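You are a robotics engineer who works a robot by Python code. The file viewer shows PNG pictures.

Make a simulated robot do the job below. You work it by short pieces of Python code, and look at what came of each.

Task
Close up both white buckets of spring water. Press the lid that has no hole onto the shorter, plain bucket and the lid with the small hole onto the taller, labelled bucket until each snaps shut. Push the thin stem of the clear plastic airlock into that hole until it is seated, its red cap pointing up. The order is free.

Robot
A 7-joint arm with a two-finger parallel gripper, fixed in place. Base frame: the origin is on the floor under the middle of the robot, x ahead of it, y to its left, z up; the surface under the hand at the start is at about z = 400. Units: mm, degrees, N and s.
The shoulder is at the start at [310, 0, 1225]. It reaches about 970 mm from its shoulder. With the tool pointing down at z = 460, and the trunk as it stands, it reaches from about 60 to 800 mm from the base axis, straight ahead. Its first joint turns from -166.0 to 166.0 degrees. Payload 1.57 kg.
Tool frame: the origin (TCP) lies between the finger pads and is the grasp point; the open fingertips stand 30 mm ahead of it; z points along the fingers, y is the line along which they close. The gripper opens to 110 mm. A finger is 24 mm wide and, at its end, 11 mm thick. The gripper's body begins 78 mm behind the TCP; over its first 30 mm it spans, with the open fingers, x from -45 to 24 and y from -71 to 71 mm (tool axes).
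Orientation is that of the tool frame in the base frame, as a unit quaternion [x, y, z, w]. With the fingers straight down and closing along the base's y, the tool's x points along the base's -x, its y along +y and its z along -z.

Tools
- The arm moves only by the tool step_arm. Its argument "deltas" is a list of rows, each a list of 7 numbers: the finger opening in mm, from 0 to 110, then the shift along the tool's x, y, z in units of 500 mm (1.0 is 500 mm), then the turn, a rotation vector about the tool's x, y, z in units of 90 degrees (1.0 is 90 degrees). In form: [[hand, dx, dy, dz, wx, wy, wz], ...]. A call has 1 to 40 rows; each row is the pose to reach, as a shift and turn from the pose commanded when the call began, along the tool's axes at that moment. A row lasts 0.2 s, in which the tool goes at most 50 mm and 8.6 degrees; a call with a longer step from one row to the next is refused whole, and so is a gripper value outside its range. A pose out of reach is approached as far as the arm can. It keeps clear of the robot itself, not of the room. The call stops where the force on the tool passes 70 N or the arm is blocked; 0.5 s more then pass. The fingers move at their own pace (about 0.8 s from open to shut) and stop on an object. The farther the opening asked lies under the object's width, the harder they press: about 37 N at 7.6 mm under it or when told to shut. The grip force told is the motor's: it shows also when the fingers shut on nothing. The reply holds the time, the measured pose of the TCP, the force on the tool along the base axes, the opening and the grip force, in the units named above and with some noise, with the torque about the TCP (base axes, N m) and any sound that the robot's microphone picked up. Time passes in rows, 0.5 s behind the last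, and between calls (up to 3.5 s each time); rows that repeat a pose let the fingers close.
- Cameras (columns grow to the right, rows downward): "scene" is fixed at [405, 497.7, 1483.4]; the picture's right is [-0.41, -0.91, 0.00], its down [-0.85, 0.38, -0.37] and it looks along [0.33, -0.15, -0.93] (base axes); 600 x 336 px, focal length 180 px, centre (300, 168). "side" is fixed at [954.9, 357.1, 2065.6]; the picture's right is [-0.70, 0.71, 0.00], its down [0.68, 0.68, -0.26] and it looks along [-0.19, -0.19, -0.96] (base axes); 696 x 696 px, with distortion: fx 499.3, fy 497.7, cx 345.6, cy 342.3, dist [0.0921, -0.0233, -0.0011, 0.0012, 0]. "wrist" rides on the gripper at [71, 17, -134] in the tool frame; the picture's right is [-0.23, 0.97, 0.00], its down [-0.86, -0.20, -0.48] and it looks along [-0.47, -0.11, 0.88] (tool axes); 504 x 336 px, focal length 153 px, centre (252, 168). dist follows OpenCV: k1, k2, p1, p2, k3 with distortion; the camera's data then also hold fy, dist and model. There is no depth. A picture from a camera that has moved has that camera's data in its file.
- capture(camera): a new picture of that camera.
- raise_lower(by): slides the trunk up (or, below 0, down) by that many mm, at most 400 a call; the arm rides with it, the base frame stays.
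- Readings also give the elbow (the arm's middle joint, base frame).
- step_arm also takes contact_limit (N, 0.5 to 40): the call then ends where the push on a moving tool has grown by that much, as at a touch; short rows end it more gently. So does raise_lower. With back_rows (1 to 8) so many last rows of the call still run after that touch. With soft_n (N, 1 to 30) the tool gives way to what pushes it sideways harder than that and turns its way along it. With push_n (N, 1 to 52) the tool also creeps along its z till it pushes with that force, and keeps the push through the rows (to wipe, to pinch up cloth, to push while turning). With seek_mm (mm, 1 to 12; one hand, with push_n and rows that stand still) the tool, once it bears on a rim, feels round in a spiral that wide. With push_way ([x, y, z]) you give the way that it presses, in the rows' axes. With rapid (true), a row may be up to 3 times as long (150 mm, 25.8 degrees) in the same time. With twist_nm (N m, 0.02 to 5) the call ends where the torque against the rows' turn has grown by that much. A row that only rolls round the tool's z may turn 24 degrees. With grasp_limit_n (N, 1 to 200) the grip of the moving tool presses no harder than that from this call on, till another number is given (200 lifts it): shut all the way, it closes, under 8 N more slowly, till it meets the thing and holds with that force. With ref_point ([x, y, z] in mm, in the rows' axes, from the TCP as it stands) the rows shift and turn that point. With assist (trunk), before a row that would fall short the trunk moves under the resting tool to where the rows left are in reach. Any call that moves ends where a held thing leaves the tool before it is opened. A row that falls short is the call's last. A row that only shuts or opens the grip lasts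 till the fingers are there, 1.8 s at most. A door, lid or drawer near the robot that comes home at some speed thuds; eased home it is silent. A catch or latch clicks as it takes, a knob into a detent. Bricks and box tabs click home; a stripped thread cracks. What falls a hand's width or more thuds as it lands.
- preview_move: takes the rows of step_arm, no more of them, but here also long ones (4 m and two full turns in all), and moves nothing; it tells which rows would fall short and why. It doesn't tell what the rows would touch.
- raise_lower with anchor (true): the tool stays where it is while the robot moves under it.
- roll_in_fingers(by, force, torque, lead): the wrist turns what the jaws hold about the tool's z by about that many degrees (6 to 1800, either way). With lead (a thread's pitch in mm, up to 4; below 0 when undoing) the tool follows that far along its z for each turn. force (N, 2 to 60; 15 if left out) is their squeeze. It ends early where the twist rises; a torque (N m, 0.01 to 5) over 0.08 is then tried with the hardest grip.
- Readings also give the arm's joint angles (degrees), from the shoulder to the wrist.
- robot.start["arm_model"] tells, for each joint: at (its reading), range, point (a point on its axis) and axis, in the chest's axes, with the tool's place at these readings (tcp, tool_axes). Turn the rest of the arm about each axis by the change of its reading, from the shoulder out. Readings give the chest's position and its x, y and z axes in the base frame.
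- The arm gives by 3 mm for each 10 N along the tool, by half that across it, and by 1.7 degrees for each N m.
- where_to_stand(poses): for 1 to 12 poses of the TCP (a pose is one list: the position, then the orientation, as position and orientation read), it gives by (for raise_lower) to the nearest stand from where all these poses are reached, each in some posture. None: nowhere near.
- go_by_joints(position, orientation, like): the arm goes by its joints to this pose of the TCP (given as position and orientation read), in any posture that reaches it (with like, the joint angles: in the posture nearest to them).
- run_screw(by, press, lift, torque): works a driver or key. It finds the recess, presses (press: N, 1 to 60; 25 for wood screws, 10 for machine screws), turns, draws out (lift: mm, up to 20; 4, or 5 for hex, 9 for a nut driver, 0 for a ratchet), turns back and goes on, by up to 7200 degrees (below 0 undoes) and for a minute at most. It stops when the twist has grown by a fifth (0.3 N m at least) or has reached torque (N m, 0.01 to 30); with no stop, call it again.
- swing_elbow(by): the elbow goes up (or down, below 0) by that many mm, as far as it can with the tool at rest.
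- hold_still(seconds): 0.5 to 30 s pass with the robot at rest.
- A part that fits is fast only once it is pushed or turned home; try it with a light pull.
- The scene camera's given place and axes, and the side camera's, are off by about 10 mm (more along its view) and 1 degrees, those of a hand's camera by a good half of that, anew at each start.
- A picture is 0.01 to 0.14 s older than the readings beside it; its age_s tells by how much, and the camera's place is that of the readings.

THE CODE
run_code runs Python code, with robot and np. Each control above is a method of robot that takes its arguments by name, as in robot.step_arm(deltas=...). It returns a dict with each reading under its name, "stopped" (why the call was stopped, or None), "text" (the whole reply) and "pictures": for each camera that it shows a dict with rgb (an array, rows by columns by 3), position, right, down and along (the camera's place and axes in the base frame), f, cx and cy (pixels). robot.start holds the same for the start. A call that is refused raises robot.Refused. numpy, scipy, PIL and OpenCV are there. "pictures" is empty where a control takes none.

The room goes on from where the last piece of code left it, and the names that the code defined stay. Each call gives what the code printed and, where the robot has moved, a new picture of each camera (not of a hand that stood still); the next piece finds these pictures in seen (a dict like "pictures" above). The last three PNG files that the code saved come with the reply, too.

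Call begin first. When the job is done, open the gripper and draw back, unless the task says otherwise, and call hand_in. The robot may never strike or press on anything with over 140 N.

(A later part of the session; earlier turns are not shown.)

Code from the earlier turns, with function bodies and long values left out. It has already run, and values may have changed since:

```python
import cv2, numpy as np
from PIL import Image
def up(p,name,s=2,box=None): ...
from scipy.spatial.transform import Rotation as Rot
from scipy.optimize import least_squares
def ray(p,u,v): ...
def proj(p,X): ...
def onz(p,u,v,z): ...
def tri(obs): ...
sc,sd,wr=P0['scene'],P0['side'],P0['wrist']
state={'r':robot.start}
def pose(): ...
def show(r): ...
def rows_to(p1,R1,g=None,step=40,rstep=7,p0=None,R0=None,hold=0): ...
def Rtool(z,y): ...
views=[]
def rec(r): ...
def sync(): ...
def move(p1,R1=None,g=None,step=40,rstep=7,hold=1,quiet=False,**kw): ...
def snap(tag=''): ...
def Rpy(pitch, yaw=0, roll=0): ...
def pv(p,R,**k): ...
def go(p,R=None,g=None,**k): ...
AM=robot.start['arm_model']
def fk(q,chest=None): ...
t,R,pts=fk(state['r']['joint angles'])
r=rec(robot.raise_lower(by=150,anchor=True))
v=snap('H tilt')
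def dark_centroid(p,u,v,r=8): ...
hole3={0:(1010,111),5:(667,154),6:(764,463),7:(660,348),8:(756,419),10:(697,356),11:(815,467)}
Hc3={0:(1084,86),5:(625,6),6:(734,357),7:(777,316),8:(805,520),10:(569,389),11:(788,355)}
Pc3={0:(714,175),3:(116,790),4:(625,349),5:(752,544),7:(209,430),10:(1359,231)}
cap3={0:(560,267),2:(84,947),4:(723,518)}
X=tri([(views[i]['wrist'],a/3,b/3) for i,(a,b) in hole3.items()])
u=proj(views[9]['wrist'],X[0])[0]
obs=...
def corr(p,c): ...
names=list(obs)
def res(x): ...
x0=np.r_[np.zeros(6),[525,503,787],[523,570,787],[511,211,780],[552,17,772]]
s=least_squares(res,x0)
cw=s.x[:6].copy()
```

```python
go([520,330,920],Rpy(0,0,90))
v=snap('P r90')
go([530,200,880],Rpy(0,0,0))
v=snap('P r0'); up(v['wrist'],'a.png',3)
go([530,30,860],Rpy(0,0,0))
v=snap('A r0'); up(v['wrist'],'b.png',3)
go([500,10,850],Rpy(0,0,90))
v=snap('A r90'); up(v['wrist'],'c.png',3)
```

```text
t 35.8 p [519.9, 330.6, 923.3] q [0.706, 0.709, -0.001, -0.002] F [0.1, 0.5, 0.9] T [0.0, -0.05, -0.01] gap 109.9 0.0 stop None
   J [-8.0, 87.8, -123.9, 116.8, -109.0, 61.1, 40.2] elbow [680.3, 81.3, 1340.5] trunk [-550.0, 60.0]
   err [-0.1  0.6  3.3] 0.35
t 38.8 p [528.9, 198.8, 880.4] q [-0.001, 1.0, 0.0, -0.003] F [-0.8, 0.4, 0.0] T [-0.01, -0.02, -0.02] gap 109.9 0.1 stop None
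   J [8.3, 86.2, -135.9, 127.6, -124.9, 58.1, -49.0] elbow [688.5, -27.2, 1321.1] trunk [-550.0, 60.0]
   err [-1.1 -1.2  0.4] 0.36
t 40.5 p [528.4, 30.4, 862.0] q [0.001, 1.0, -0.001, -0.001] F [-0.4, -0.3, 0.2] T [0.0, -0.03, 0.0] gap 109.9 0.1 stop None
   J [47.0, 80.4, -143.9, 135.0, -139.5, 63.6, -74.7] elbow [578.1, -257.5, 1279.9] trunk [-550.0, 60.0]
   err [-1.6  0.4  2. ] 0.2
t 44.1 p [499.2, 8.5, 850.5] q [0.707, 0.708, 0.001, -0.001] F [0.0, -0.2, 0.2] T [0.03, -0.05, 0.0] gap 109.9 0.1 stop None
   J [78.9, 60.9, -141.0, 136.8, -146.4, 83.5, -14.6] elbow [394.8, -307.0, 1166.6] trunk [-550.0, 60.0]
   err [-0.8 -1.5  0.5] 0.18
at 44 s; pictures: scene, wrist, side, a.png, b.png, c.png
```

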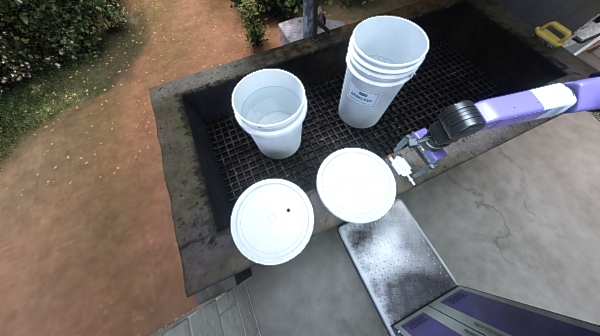

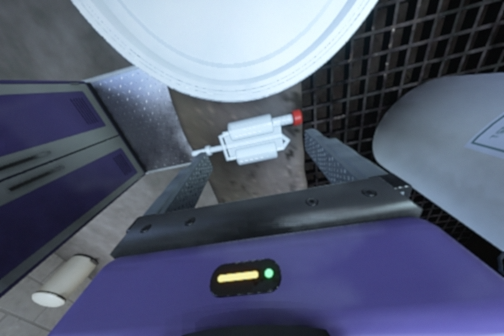

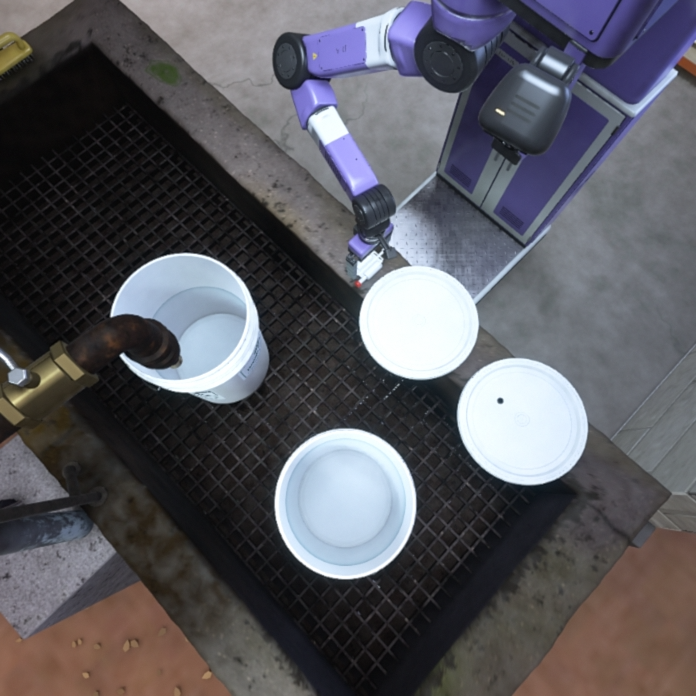

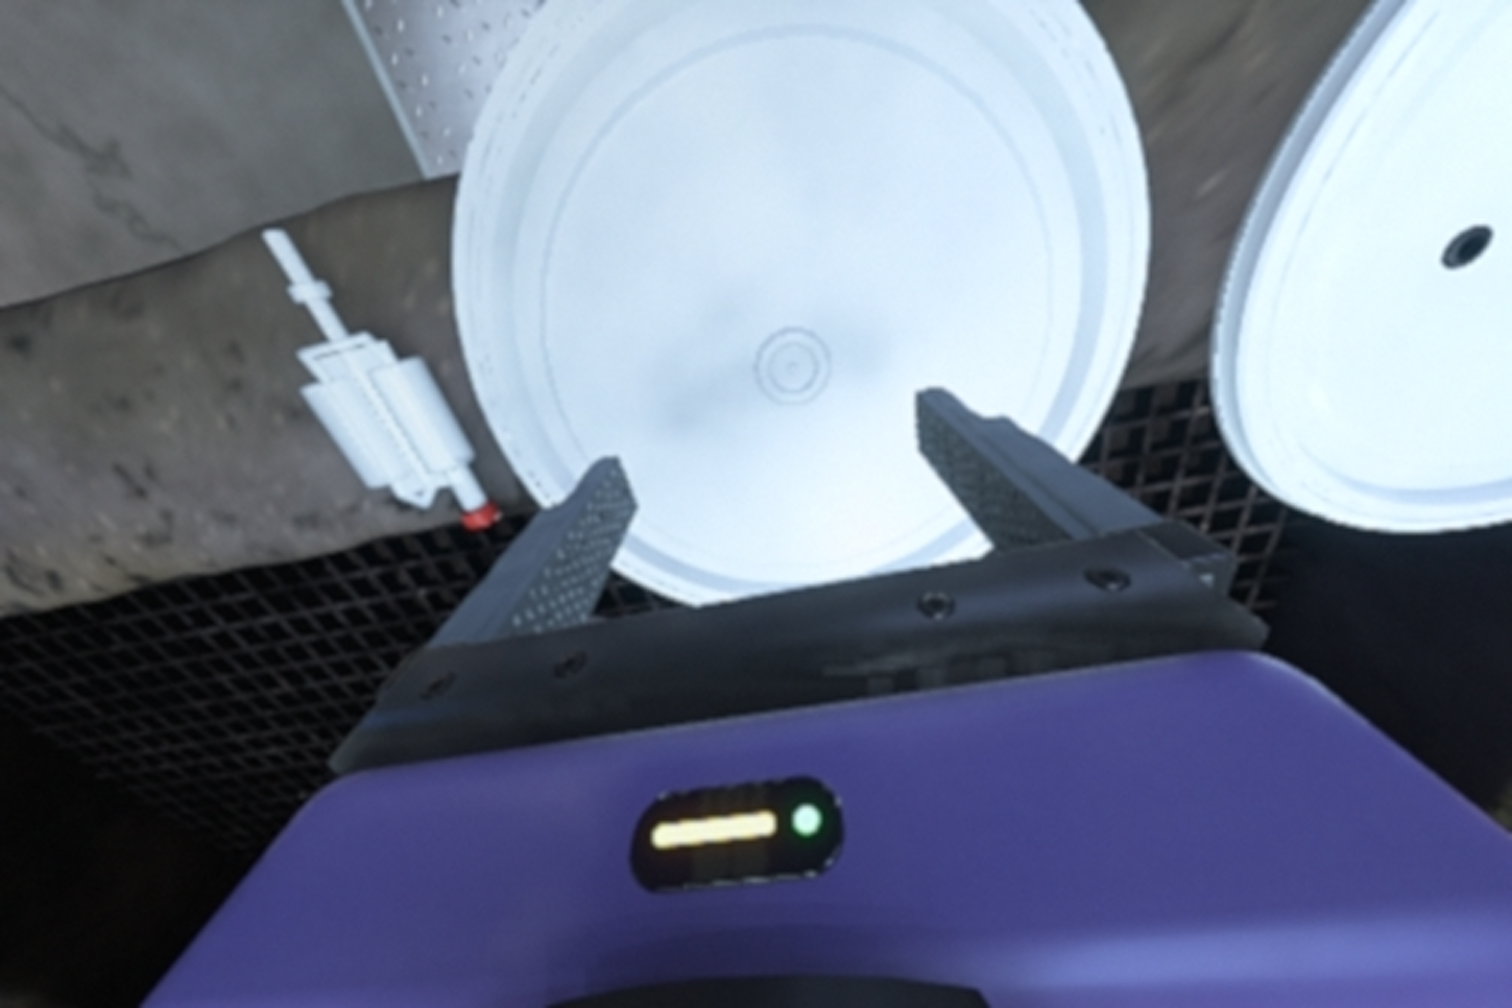

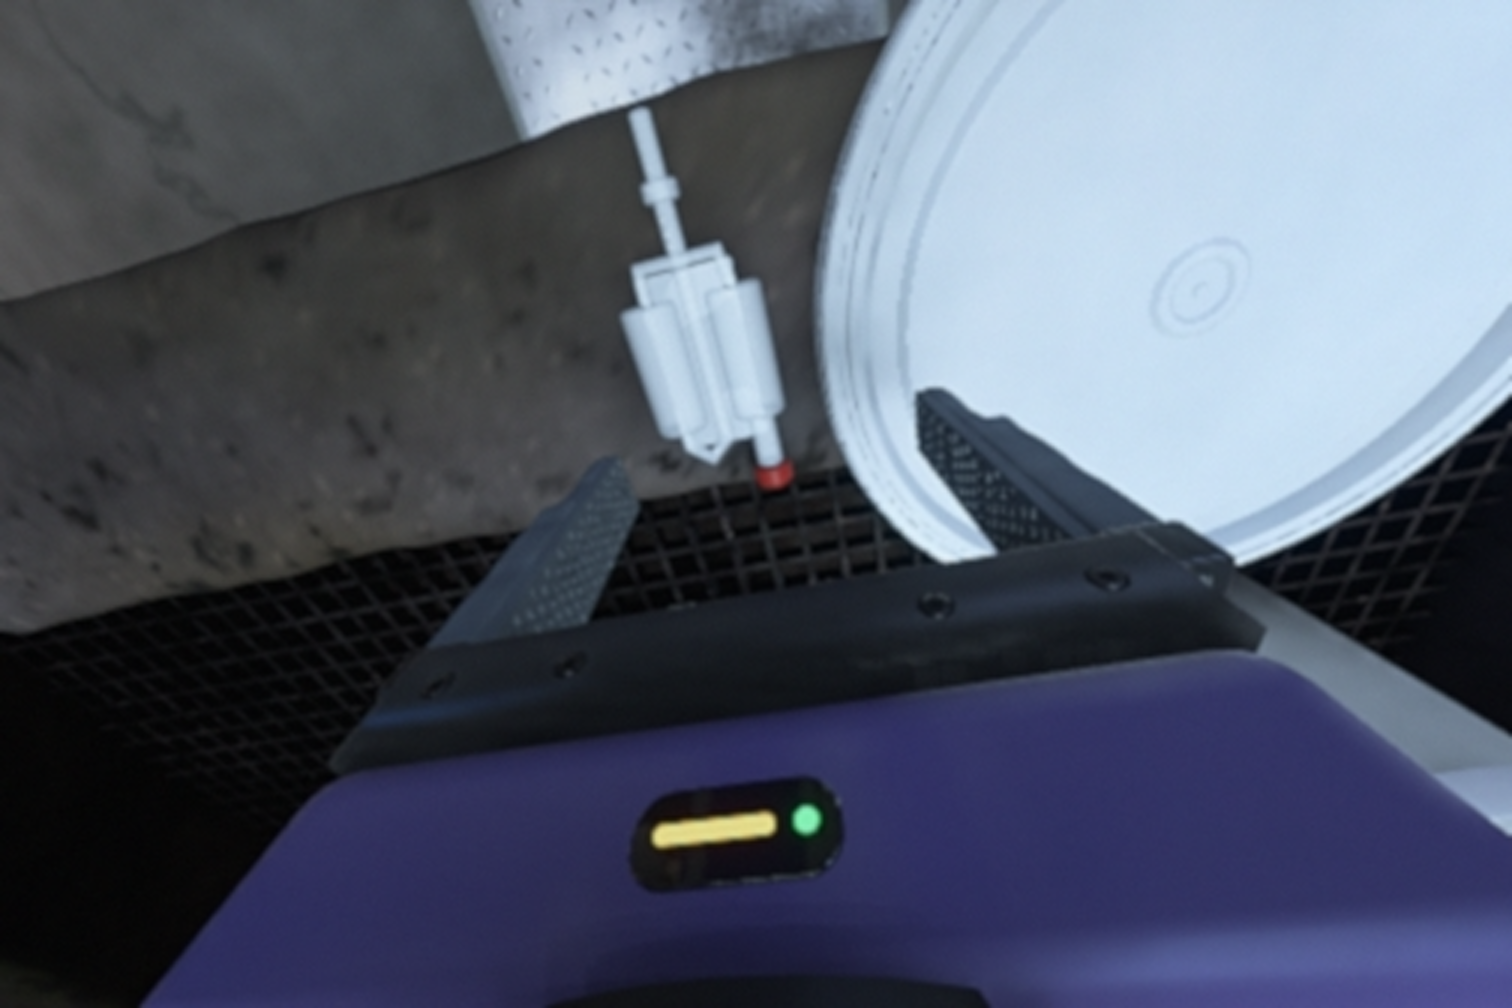

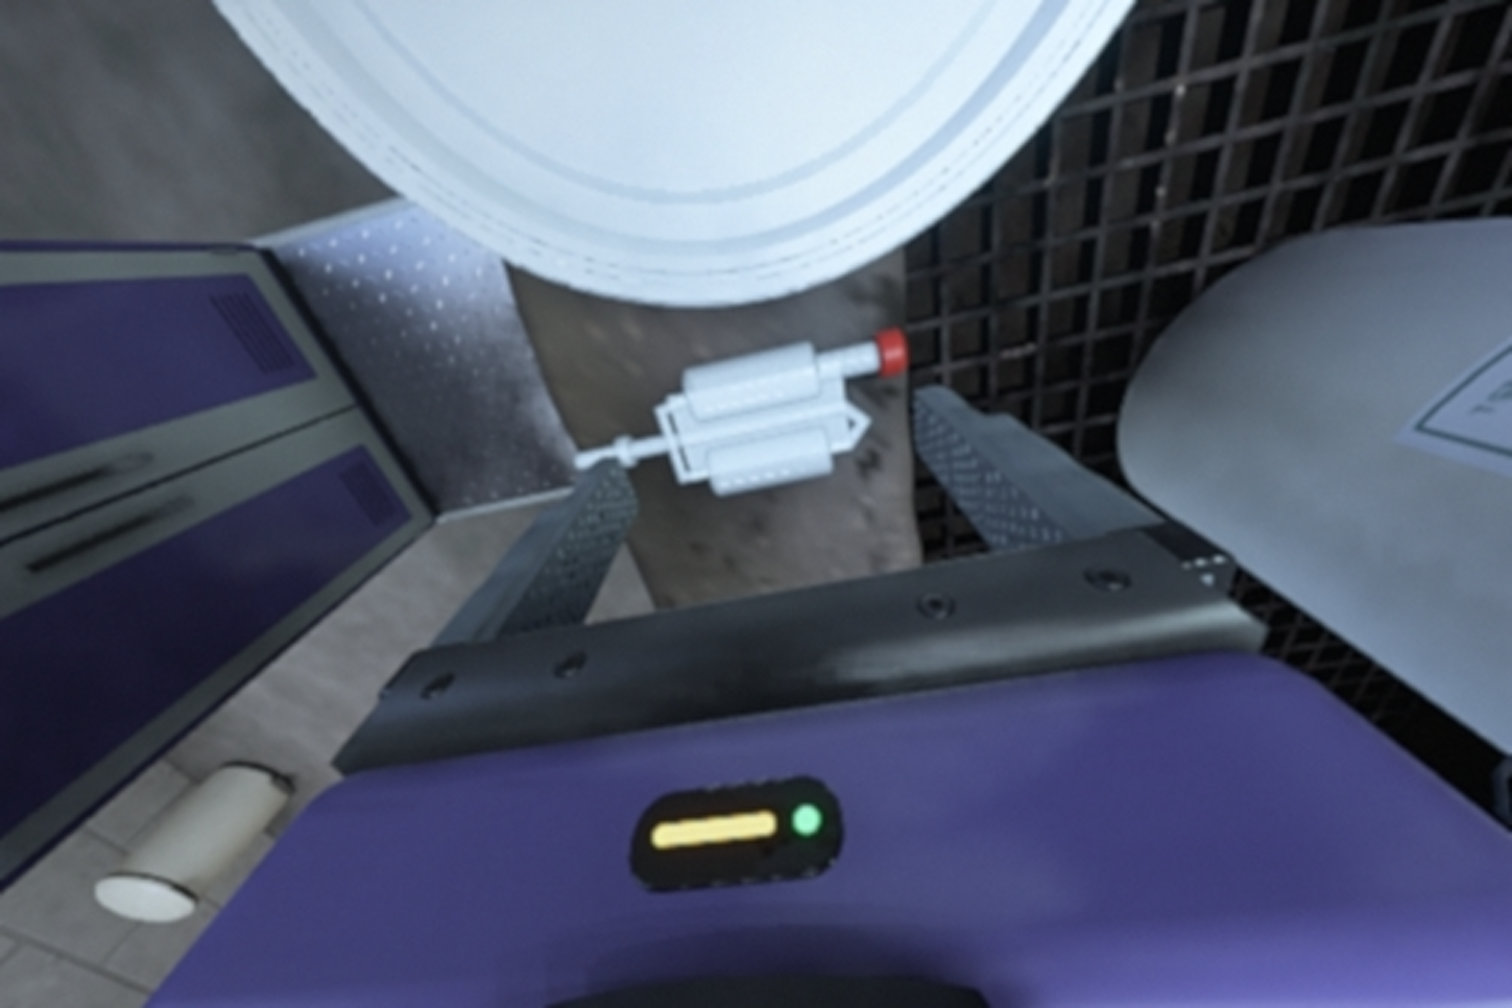

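```python
from scipy.ndimage import map_coordinates
def W(i): return corr(views[i]['wrist'],cw)
print([ (i,v['tag']) for i,v in enumerate(views)][11:])
def tri3(d): return tri([(W(i),a/3,b/3) for i,(a,b) in d.items()])
print('tip',tri3({13:(271,231),14:(638,110),15:(577,462)}))
print('collar',tri3({13:(310,292),14:(660,190),15:(627,451)}))
print('apex',tri3({13:(424,507),14:(712,463),15:(871,422)}))
print('cap',tri3({13:(480,517),14:(774,475),15:(892,352),2:(84,947),4:(723,518)}))
print('Pc',tri3({13:(793,366),14:(1200,287),10:(1359,231),7:(209,430),4:(625,349)}))
# gripper mask in wrist image (open fingers)
gm=np.zeros((336,504),np.uint8)
poly=np.array([(0,1008),(140,1000),(320,780),(325,750),(375,685),(410,645),(440,620),(530,510),(590,455),(620,448),(645,500),(600,612),(980,548),(910,450),(908,385),(945,380),(1010,410),(1160,512),(1190,515),(1240,555),(1272,630),(1300,660),(1512,820),(1512,1008)])/3
cv2.fillPoly(gm,[poly.astype(np.int32)],1); gm=cv2.dilate(gm,np.ones((5,5),np.uint8))
def circ(c,r,n=180,a=None):
    if a is None:a=np.linspace(0,2*np.pi,n,endpoint=False)
    return np.c_[c[0]+r*np.cos(a),c[1]+r*np.sin(a),np.full(len(a),c[2])]
def edges(p,c,r,w=4,mask=None,n=180,minc=70,dark=130):
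    a=np.linspace(0,2*np.pi,n,endpoint=False)
    X=circ(c,r,a=a); ok=(X-p['position'])@p['along']>30
    U=proj(p,X);U2=proj(p,circ(c,r,a=a+0.01));Uo=proj(p,circ(c,r+2,a=a))
    T=U2-U;N=np.c_[T[:,1],-T[:,0]];N/=np.linalg.norm(N,axis=1)[:,None];N*=np.sign(((Uo-U)*N).sum(1))[:,None]
    im=p['rgb'].astype(float).mean(2);H,Wd=im.shape;out=[]
    t=np.arange(-w-2,w+2.01,0.25)
    for k in range(n):
        if not ok[k]:continue
        S=U[k]+t[:,None]*N[k]
        if S.min()<1 or S[:,0].max()>Wd-1 or S[:,1].max()>H-1:continue
        if mask is not None and mask[S[:,1].astype(int),S[:,0].astype(int)].any():continue
        g=map_coordinates(im,[S[:,1]-.5,S[:,0]-.5],order=1)
        d=g[:-4]-g[4:];j=np.argmax(d[6:-6])+6;j0=j+2
        hi=g[max(j0-8,0):j0].max();lo=g[j0:j0+9].min()
        if hi-lo<minc or lo>dark:continue
        mid=(hi+lo)/2
        for m in range(j0-5,j0+5):
            if g[m]>=mid>g[m+1]:
                out.append(S[m]+(S[m+1]-S[m])*(g[m]-mid)/(g[m]-g[m+1]));break
    return np.array(out).reshape(-1,2)
def rays(p,U):
    if 'dist' in p:
        K=np.array([[p['f'],0,p['cx']],[0,p['fy'],p['cy']],[0,0,1.]])
        xy=cv2.undistortPoints(U.reshape(-1,1,2).astype(float),K,np.array(p['dist'],float)).reshape(-1,2)
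    else: xy=(U-[p['cx'],p['cy']])/p['f']
    return xy[:,:1]*p['right']+xy[:,1:]*p['down']+p['along']
def planez(p,U,z):
    d=rays(p,U);return p['position']+d*((z-p['position'][2])/d[:,2])[:,None]
def cres(p,U,c,r):
    X=planez(p,U,c[2]);a=np.arctan2(X[:,1]-c[1],X[:,0]-c[0])
    A=proj(p,circ(c,r,a=a));B=proj(p,circ(c,r,a=a+0.005));T=B-A;N=np.c_[T[:,1],-T[:,0]];N/=np.linalg.norm(N,axis=1)[:,None]
    O=proj(p,circ(c,r+2,a=a));N*=np.sign(((O-A)*N).sum(1))[:,None]
    return ((U-A)*N).sum(1)
def fitc(cams,c,r,ws=(8,4,2),**k):
    x=np.r_[c,r].astype(float)
    for w in ws:
        E=[(p,edges(p,x[:3],x[3],w,gm if p['rgb'].shape[1]==504 else None,**k)) for p in cams]
        E=[(p,U) for p,U in E if len(U)>5]
        s=least_squares(lambda x:np.concatenate([cres(p,U,x[:3],x[3]) for p,U in E]),x,loss='cauchy',f_scale=0.5);x=s.x
    print(x.round(1),[(len(U),round(np.median(cres(p,U,x[:3],x[3])),2),round(np.std(cres(p,U,x[:3],x[3])),2)) for p,U in E])
    return x
LH=fitc([W(i) for i in (6,7,8,9,10)],[525,574,795],153)
LP=fitc([W(i) for i in (4,12,13,14,15)],[514,215,795],153)
BS=fitc([W(i) for i in (1,2,3,4)],[991,392,860],153)
BT=fitc([W(i) for i in (0,1,3,4)],[961,-170,957],153)
```

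```text
[(11, 'H tilt'), (12, 'P r90'), (13, 'P r0'), (14, 'A r0'), (15, 'A r90')]
tip (array([410.4,   9.3, 789.2]), [array([-0.1, -0. ]), array([ 0.1, -0.3]), array([0.2, 0. ])])
collar (array([434.4,   9.2, 788.5]), [array([-0. , -0.1]), array([0.1, 0.3]), array([-0.1,  0.1])])
apex (array([544.7,  -0.8, 789.7]), [array([ 0.2, -0. ]), array([0.1, 0.1]), array([-0.2,  0.2])])
cap (array([557.7,  27. , 788. ]), [array([ 0.9, -0.4]), array([-0.1, -0.2]), array([ 0.8, -0.1]), array([-0.8,  1.5]), array([ 0.4, -0.1])])
Pc (array([514.3, 215.6, 783.7]), [array([ 0.3, -0.2]), array([-0.4,  0.2]), array([0.1, 1. ]), array([0.2, 0.3]), array([ 0.2, -0.1])])
[525.2 573.6 790.2 156.7] [(98, np.float64(0.11), np.float64(0.23)), (109, np.float64(0.75), np.float64(0.65)), (77, np.float64(0.18), np.float64(0.21)), (93, np.float64(0.58), np.float64(1.02)), (105, np.float64(-0.39), np.float64(0.23))]
[515.8 215.4 790.  157.2] [(154, np.float64(0.13), np.float64(0.27)), (45, np.float64(0.87), np.float64(0.5)), (63, np.float64(-0.17), np.float64(0.19)), (61, np.float64(0.44), np.float64(0.76)), (55, np.float64(-0.06), np.float64(0.26))]
[980.4 426.5 876.1 191.8] [(81, np.float64(0.26), np.float64(1.5)), (84, np.float64(-0.06), np.float64(1.26)), (60, np.float64(-0.02), np.float64(1.03)), (23, np.float64(-0.55), np.float64(1.67))]
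[ 906.1  -73.5 1031.4  150.6] [(37, np.float64(-0.42), np.float64(1.85)), (82, np.float64(-0.09), np.float64(0.98)), (86, np.float64(1.22), np.float64(1.25))]
at 44 s; pictures: none, as the robot has not moved
```

```python
go([560,0,1000],Rpy(0,0,60))
go([800,-170,1120],Rpy(20,-10,0))
v=snap('T a'); up(v['wrist'],'a.png',3)
go([880,-230,1100],Rpy(20,-10,0))
v=snap('T b'); up(v['wrist'],'b.png',3)
go([880,-230,1100],Rpy(20,-10,90))
v=snap('T c'); up(v['wrist'],'c.png',3)
```

```text
t 45.9 p [559.2, -1.2, 999.4] q [0.498, 0.867, 0.0, -0.003] F [0.3, 0.3, -0.4] T [0.03, -0.03, 0.02] gap 109.9 0.1 stop None
   J [68.0, 78.0, -115.0, 146.7, -117.1, 87.0, -38.0] elbow [479.7, -330.3, 1279.7] trunk [-550.0, 60.0]
   err [-0.8 -1.2 -0.6] 0.43
t 48.1 p [800.1, -171.3, 1120.3] q [0.085, 0.981, -0.014, 0.172] F [-0.3, 0.1, -0.6] T [0.0, -0.01, -0.01] gap 109.9 0.0 stop None
   J [74.1, 97.9, -100.0, 117.9, -104.9, 66.1, -121.8] elbow [447.9, -356.7, 1422.3] trunk [-550.0, 60.0]
   err [ 0.1 -1.3  0.3] 0.19
t 49.6 p [879.3, -231.1, 1102.0] q [0.086, 0.981, -0.015, 0.172] F [-0.6, 0.6, -0.9] T [0.0, 0.01, -0.02] gap 109.9 0.0 stop None
   J [68.2, 94.5, -100.8, 97.2, -100.4, 63.4, -137.4] elbow [488.2, -340.8, 1397.0] trunk [-550.0, 60.0]
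   err [-0.7 -1.1  2. ] 0.11
t 52.8 p [878.6, -230.5, 1102.0] q [0.754, 0.633, 0.112, 0.132] F [0.2, 0.6, -0.4] T [-0.03, 0.01, -0.02] gap 109.9 0.1 stop None
   J [69.1, 90.2, -94.8, 97.6, -103.5, 69.7, -48.7] elbow [481.0, -341.6, 1359.5] trunk [-550.0, 60.0]
   err [-1.4 -0.5  2. ] 0.12
at 53 s; pictures: scene, wrist, side, a.png, b.png, c.png
```

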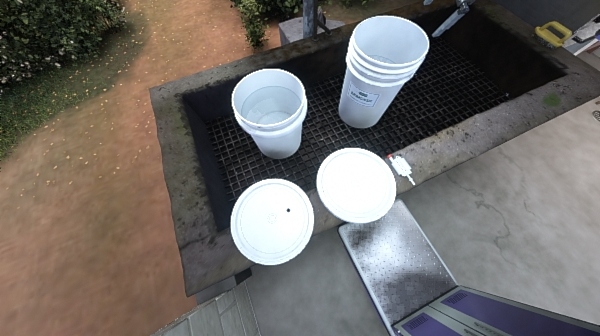

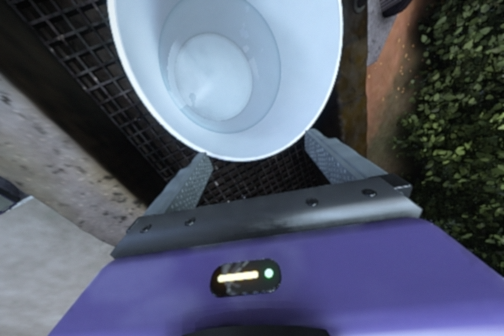

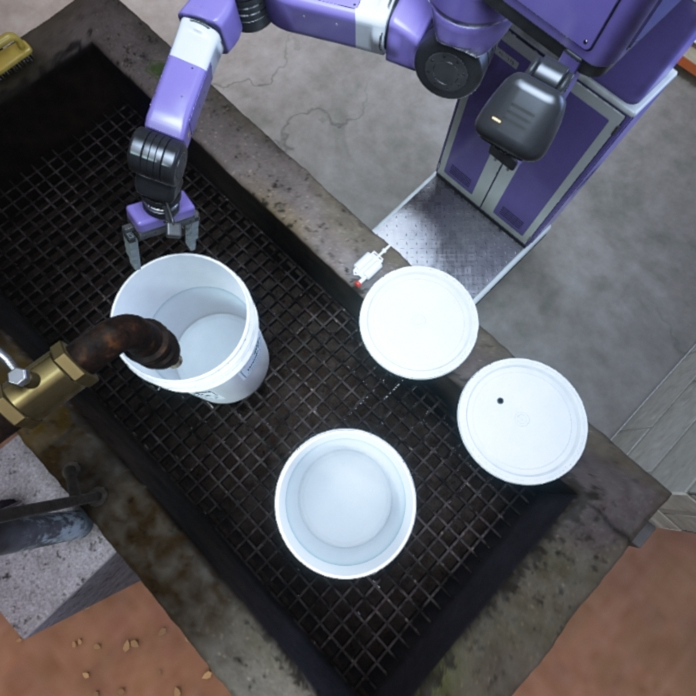

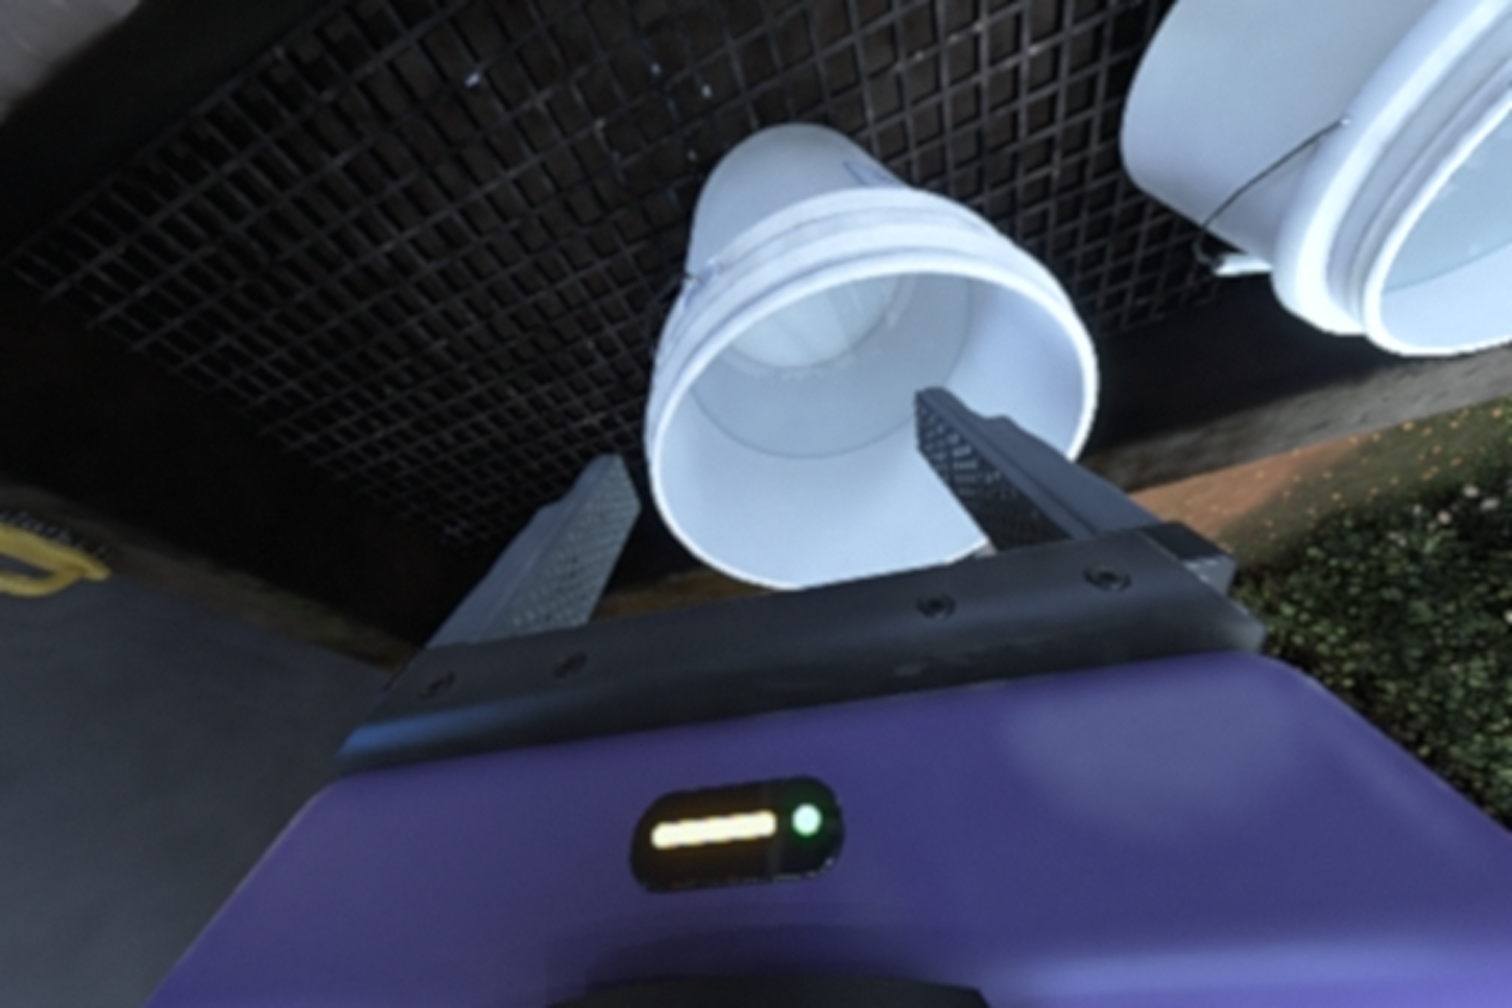

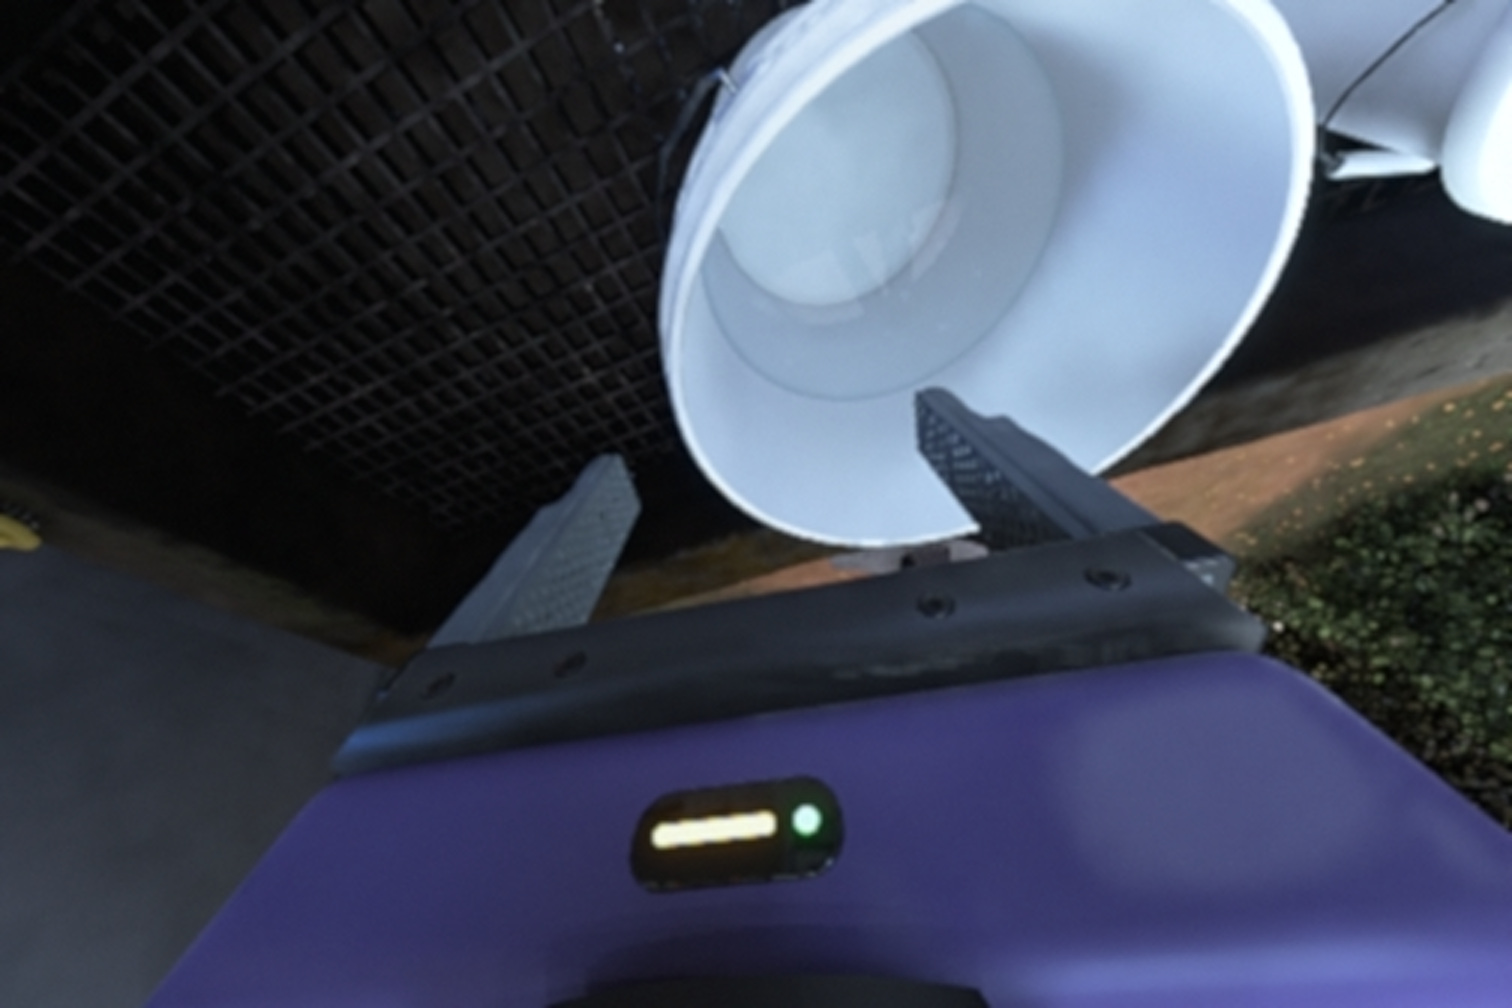

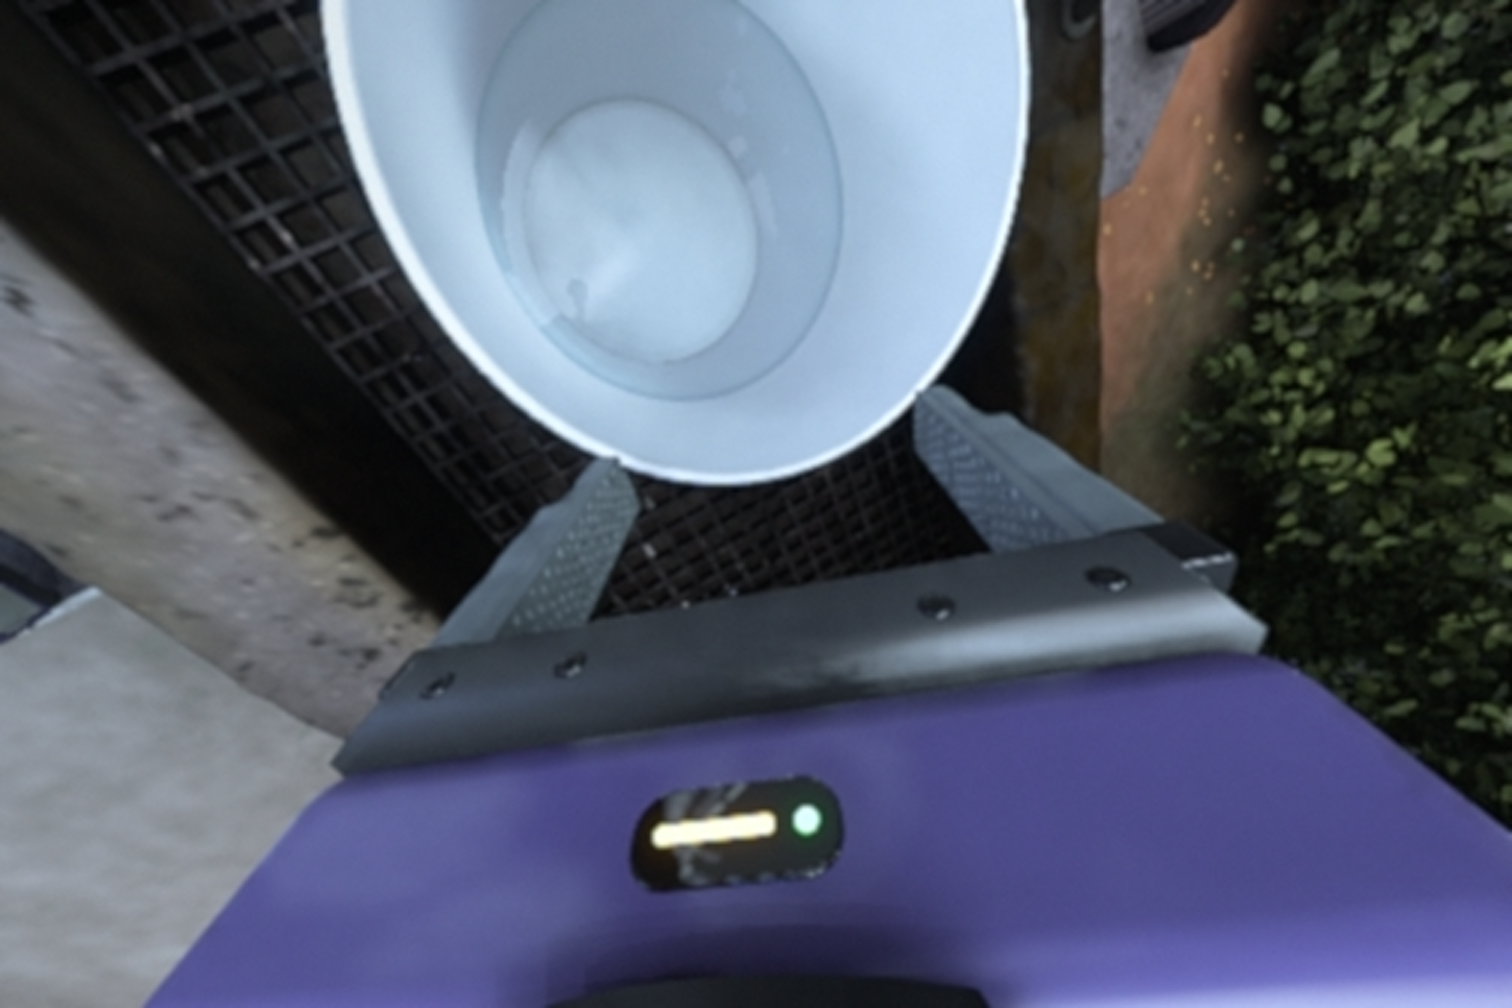

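```python
print([ (i,v['tag']) for i,v in enumerate(views)][15:])
def fitman(d,x0):
    E=[(W(i),np.array(U,float)/3) for i,U in d.items()]
    s=least_squares(lambda x:np.concatenate([cres(p,U,x[:3],x[3]) for p,U in E]),x0)
    print(s.x.round(1),s.fun.round(1));return s.x
x=fitman({16:[(1097,385),(652,490),(720,570),(790,588),(920,256),(780,285)],17:[(1314,130),(1250,330),(1150,445),(870,547),(720,490),(675,400)],18:[(322,20),(380,220),(500,395),(720,486),(980,310),(1030,80)]},[940,-130,1000,150])
BT=fitc([W(i) for i in (16,17,18)],x[:3],x[3],ws=(3,2,2))
x=fitman({1:[(850,260),(1000,190),(1140,15),(750,220)],2:[(620,280),(560,120),(560,395),(440,0)],3:[(517,100),(490,200),(500,10)],4:[(1300,148),(1490,90)]},[990,390,870,150])
def overlay(p,cs,name,s=3,box=None):
    im=cv2.resize(np.ascontiguousarray(p['rgb']),None,fx=s,fy=s,interpolation=cv2.INTER_CUBIC)
    for c in cs:
        X=circ(c[:3],c[3],90) if len(np.shape(c))==1 and len(c)==4 else np.atleast_2d(c)
        X=X[(X-p['position'])@p['along']>20]
        if len(X)==0: continue
        for u in proj(p,X)*s:
            if np.abs(u).max()<1e4: cv2.circle(im,(int(u[0]),int(u[1])),1 if len(X)>20 else 3,(255,0,0),-1)
    if box: im=im[box[1]*s:box[3]*s,box[0]*s:box[2]*s]
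    Image.fromarray(im).save(name)
BS=x
overlay(W(16),[BT,BS],'a.png');overlay(W(2),[BT,BS,LP],'b.png');overlay(sd,[BT,BS,LP,LH],'c.png',2)
```

```text
[(15, 'A r90'), (16, 'T a'), (17, 'T b'), (18, 'T c')]
[ 951.2 -143.9  996.7  151.6] [-0.2 -0.3  0.  -0.4 -0.3  2.  -1.9  1.   2.9  0.5 -0.2 -1.6  0.4 -0.4
  1.2 -0.1  0.1  0. ]
[ 950.8 -143.5  997.5  151.1] [(51, np.float64(0.08), np.float64(0.84)), (90, np.float64(0.27), np.float64(0.91)), (93, np.float64(-0.06), np.float64(0.18))]
[991.3 404.2 889.1 160.1] [ 1.2 -0.9  0.2  0.3  0.2 -0.1 -2.6  0.1  0.5  1.1 -0.7 -0.1  0.2]
at 53 s; pictures: a.png, b.png, c.png
```

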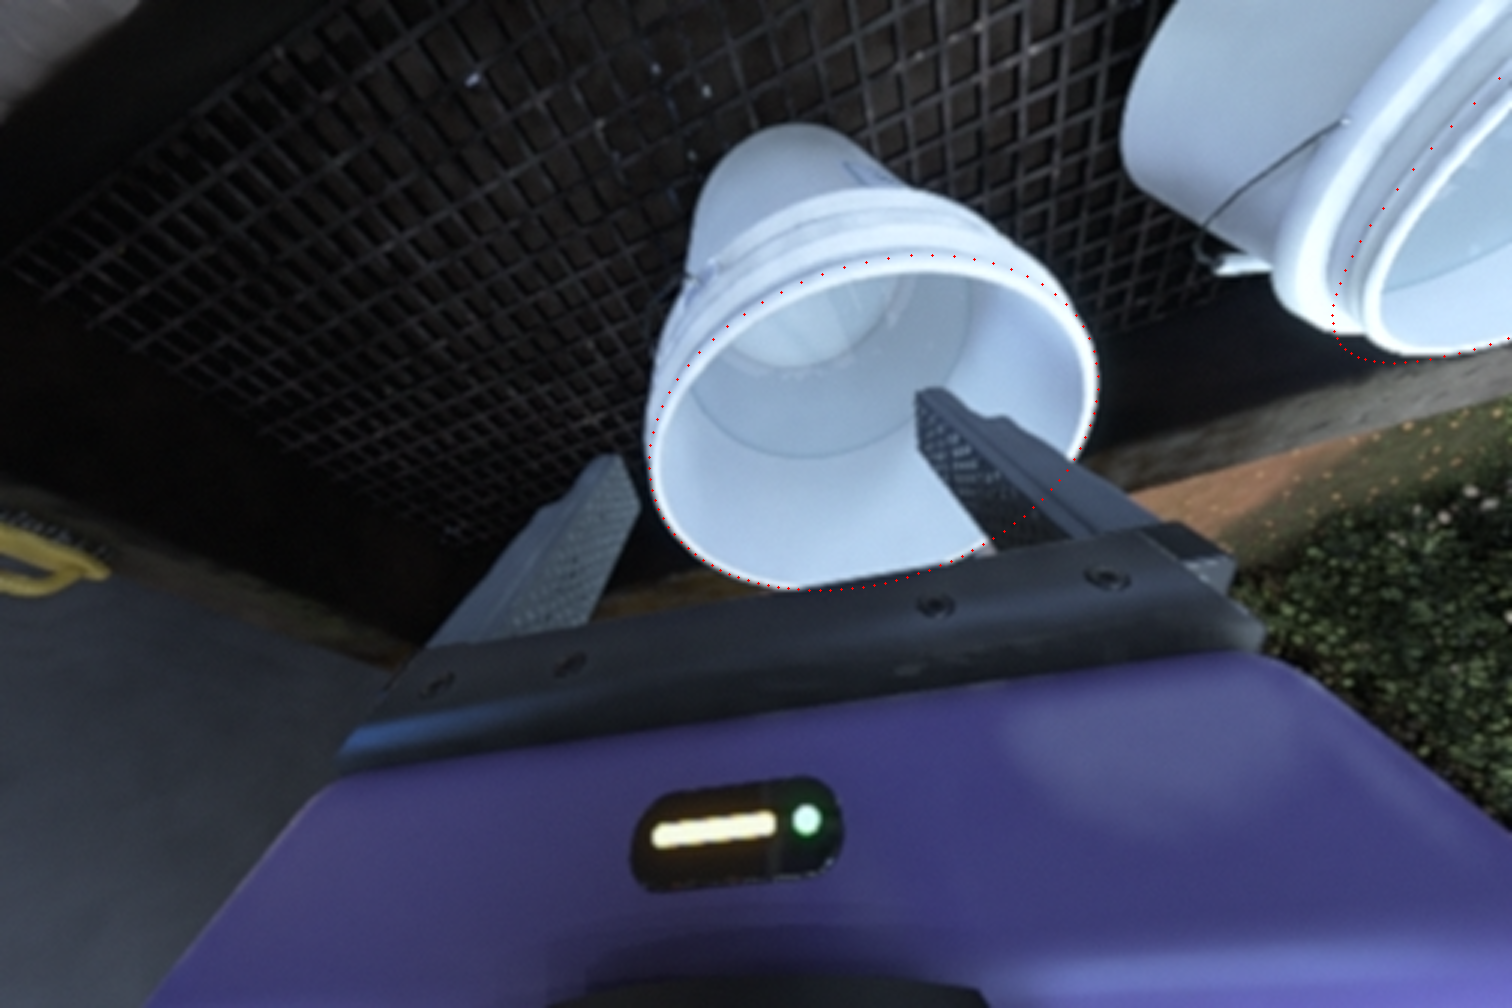

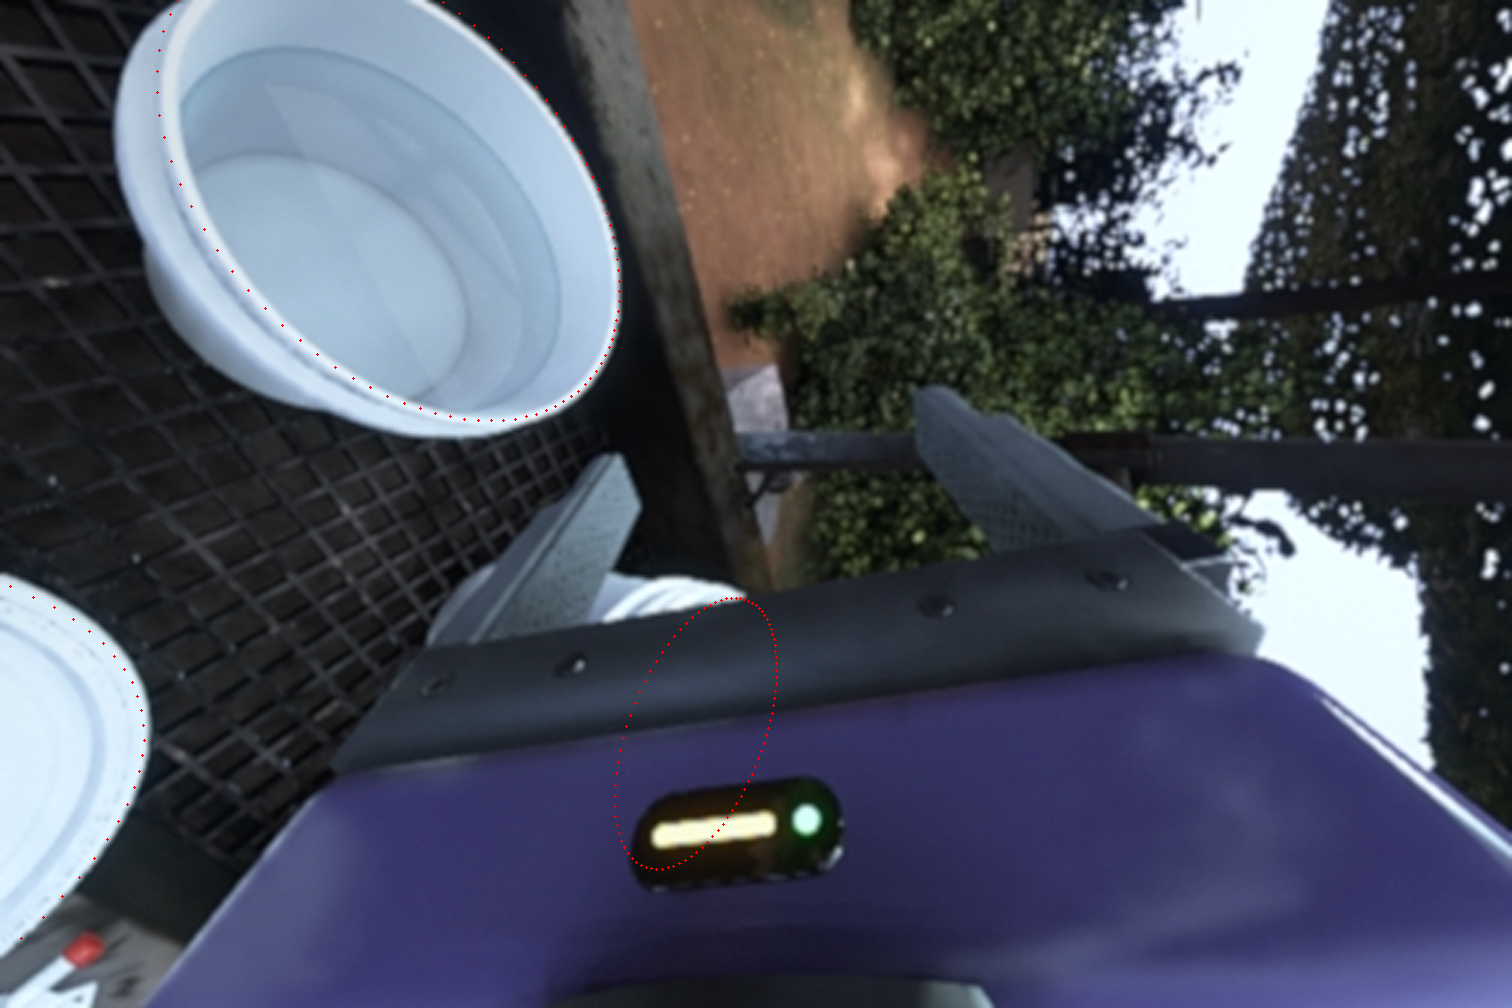

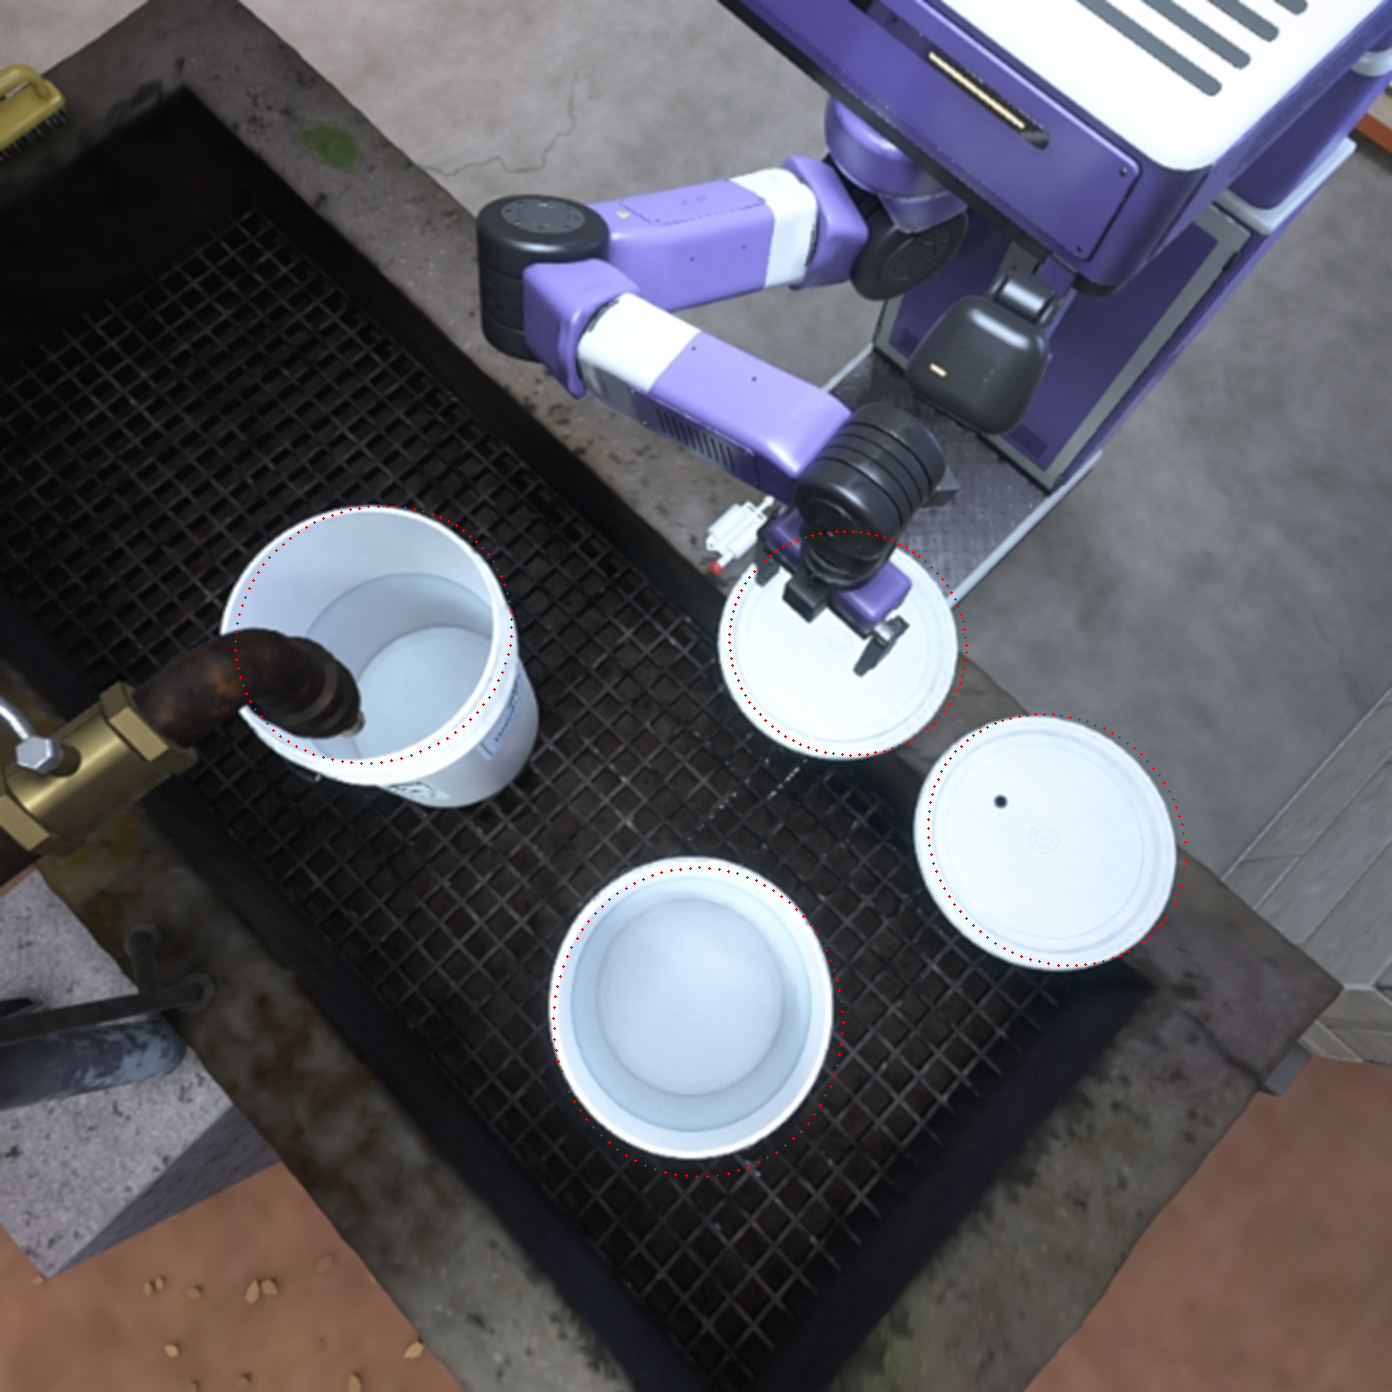

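```python
go([720,-150,1130],Rpy(15,0,60))
go([740,220,1120],Rpy(20,20,0))
v=snap('S a'); up(v['wrist'],'a.png',3)
go([920,360,1020],Rpy(25,30,0))
v=snap('S b'); up(v['wrist'],'b.png',3)
go([930,340,1020],Rpy(25,30,90))
v=snap('S c'); up(v['wrist'],'c.png',3)
```

```text
t 54.6 p [719.7, -149.5, 1130.6] q [0.494, 0.859, 0.066, 0.113] F [0.3, 0.0, -0.6] T [0.02, -0.02, 0.01] gap 109.9 0.1 stop None
   J [82.2, 97.8, -93.9, 129.8, -97.9, 72.0, -70.4] elbow [399.3, -369.0, 1410.6] trunk [-538.0, 72.0]
   err [-0.3  0.5  0.6] 0.21
t 57.8 p [738.3, 220.1, 1125.4] q [-0.17, 0.97, 0.03, 0.172] F [0.0, -0.4, 0.0] T [0.02, 0.06, 0.0] gap 109.9 0.1 stop None
   J [27.5, 100.6, -98.4, 125.5, -106.6, 73.4, -97.7] elbow [661.7, -140.4, 1426.0] trunk [-538.0, 72.0]
   err [-1.7  0.1  5.4] 0.16
t 60.5 p [919.4, 359.4, 1023.1] q [-0.252, 0.943, 0.055, 0.209] F [-0.5, 0.8, 0.4] T [-0.01, -0.01, 0.0] gap 109.9 0.0 stop None
   J [3.9, 87.4, -105.3, 75.7, -108.5, 57.2, -129.7] elbow [693.1, 10.6, 1334.5] trunk [-538.0, 72.0]
   err [-0.6 -0.6  3.1] 0.14
t 63.8 p [928.6, 340.4, 1022.7] q [0.488, 0.846, 0.187, 0.108] F [-0.2, -0.5, -1.1] T [0.0, 0.04, 0.01] gap 109.9 0.0 stop None
   J [7.7, 78.5, -93.6, 76.1, -117.5, 65.0, -46.1] elbow [685.8, -12.1, 1286.0] trunk [-538.0, 72.0]
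   err [-1.4  0.4  2.7] 0.08
at 64 s; pictures: scene, wrist, side, a.png, b.png, c.png
```

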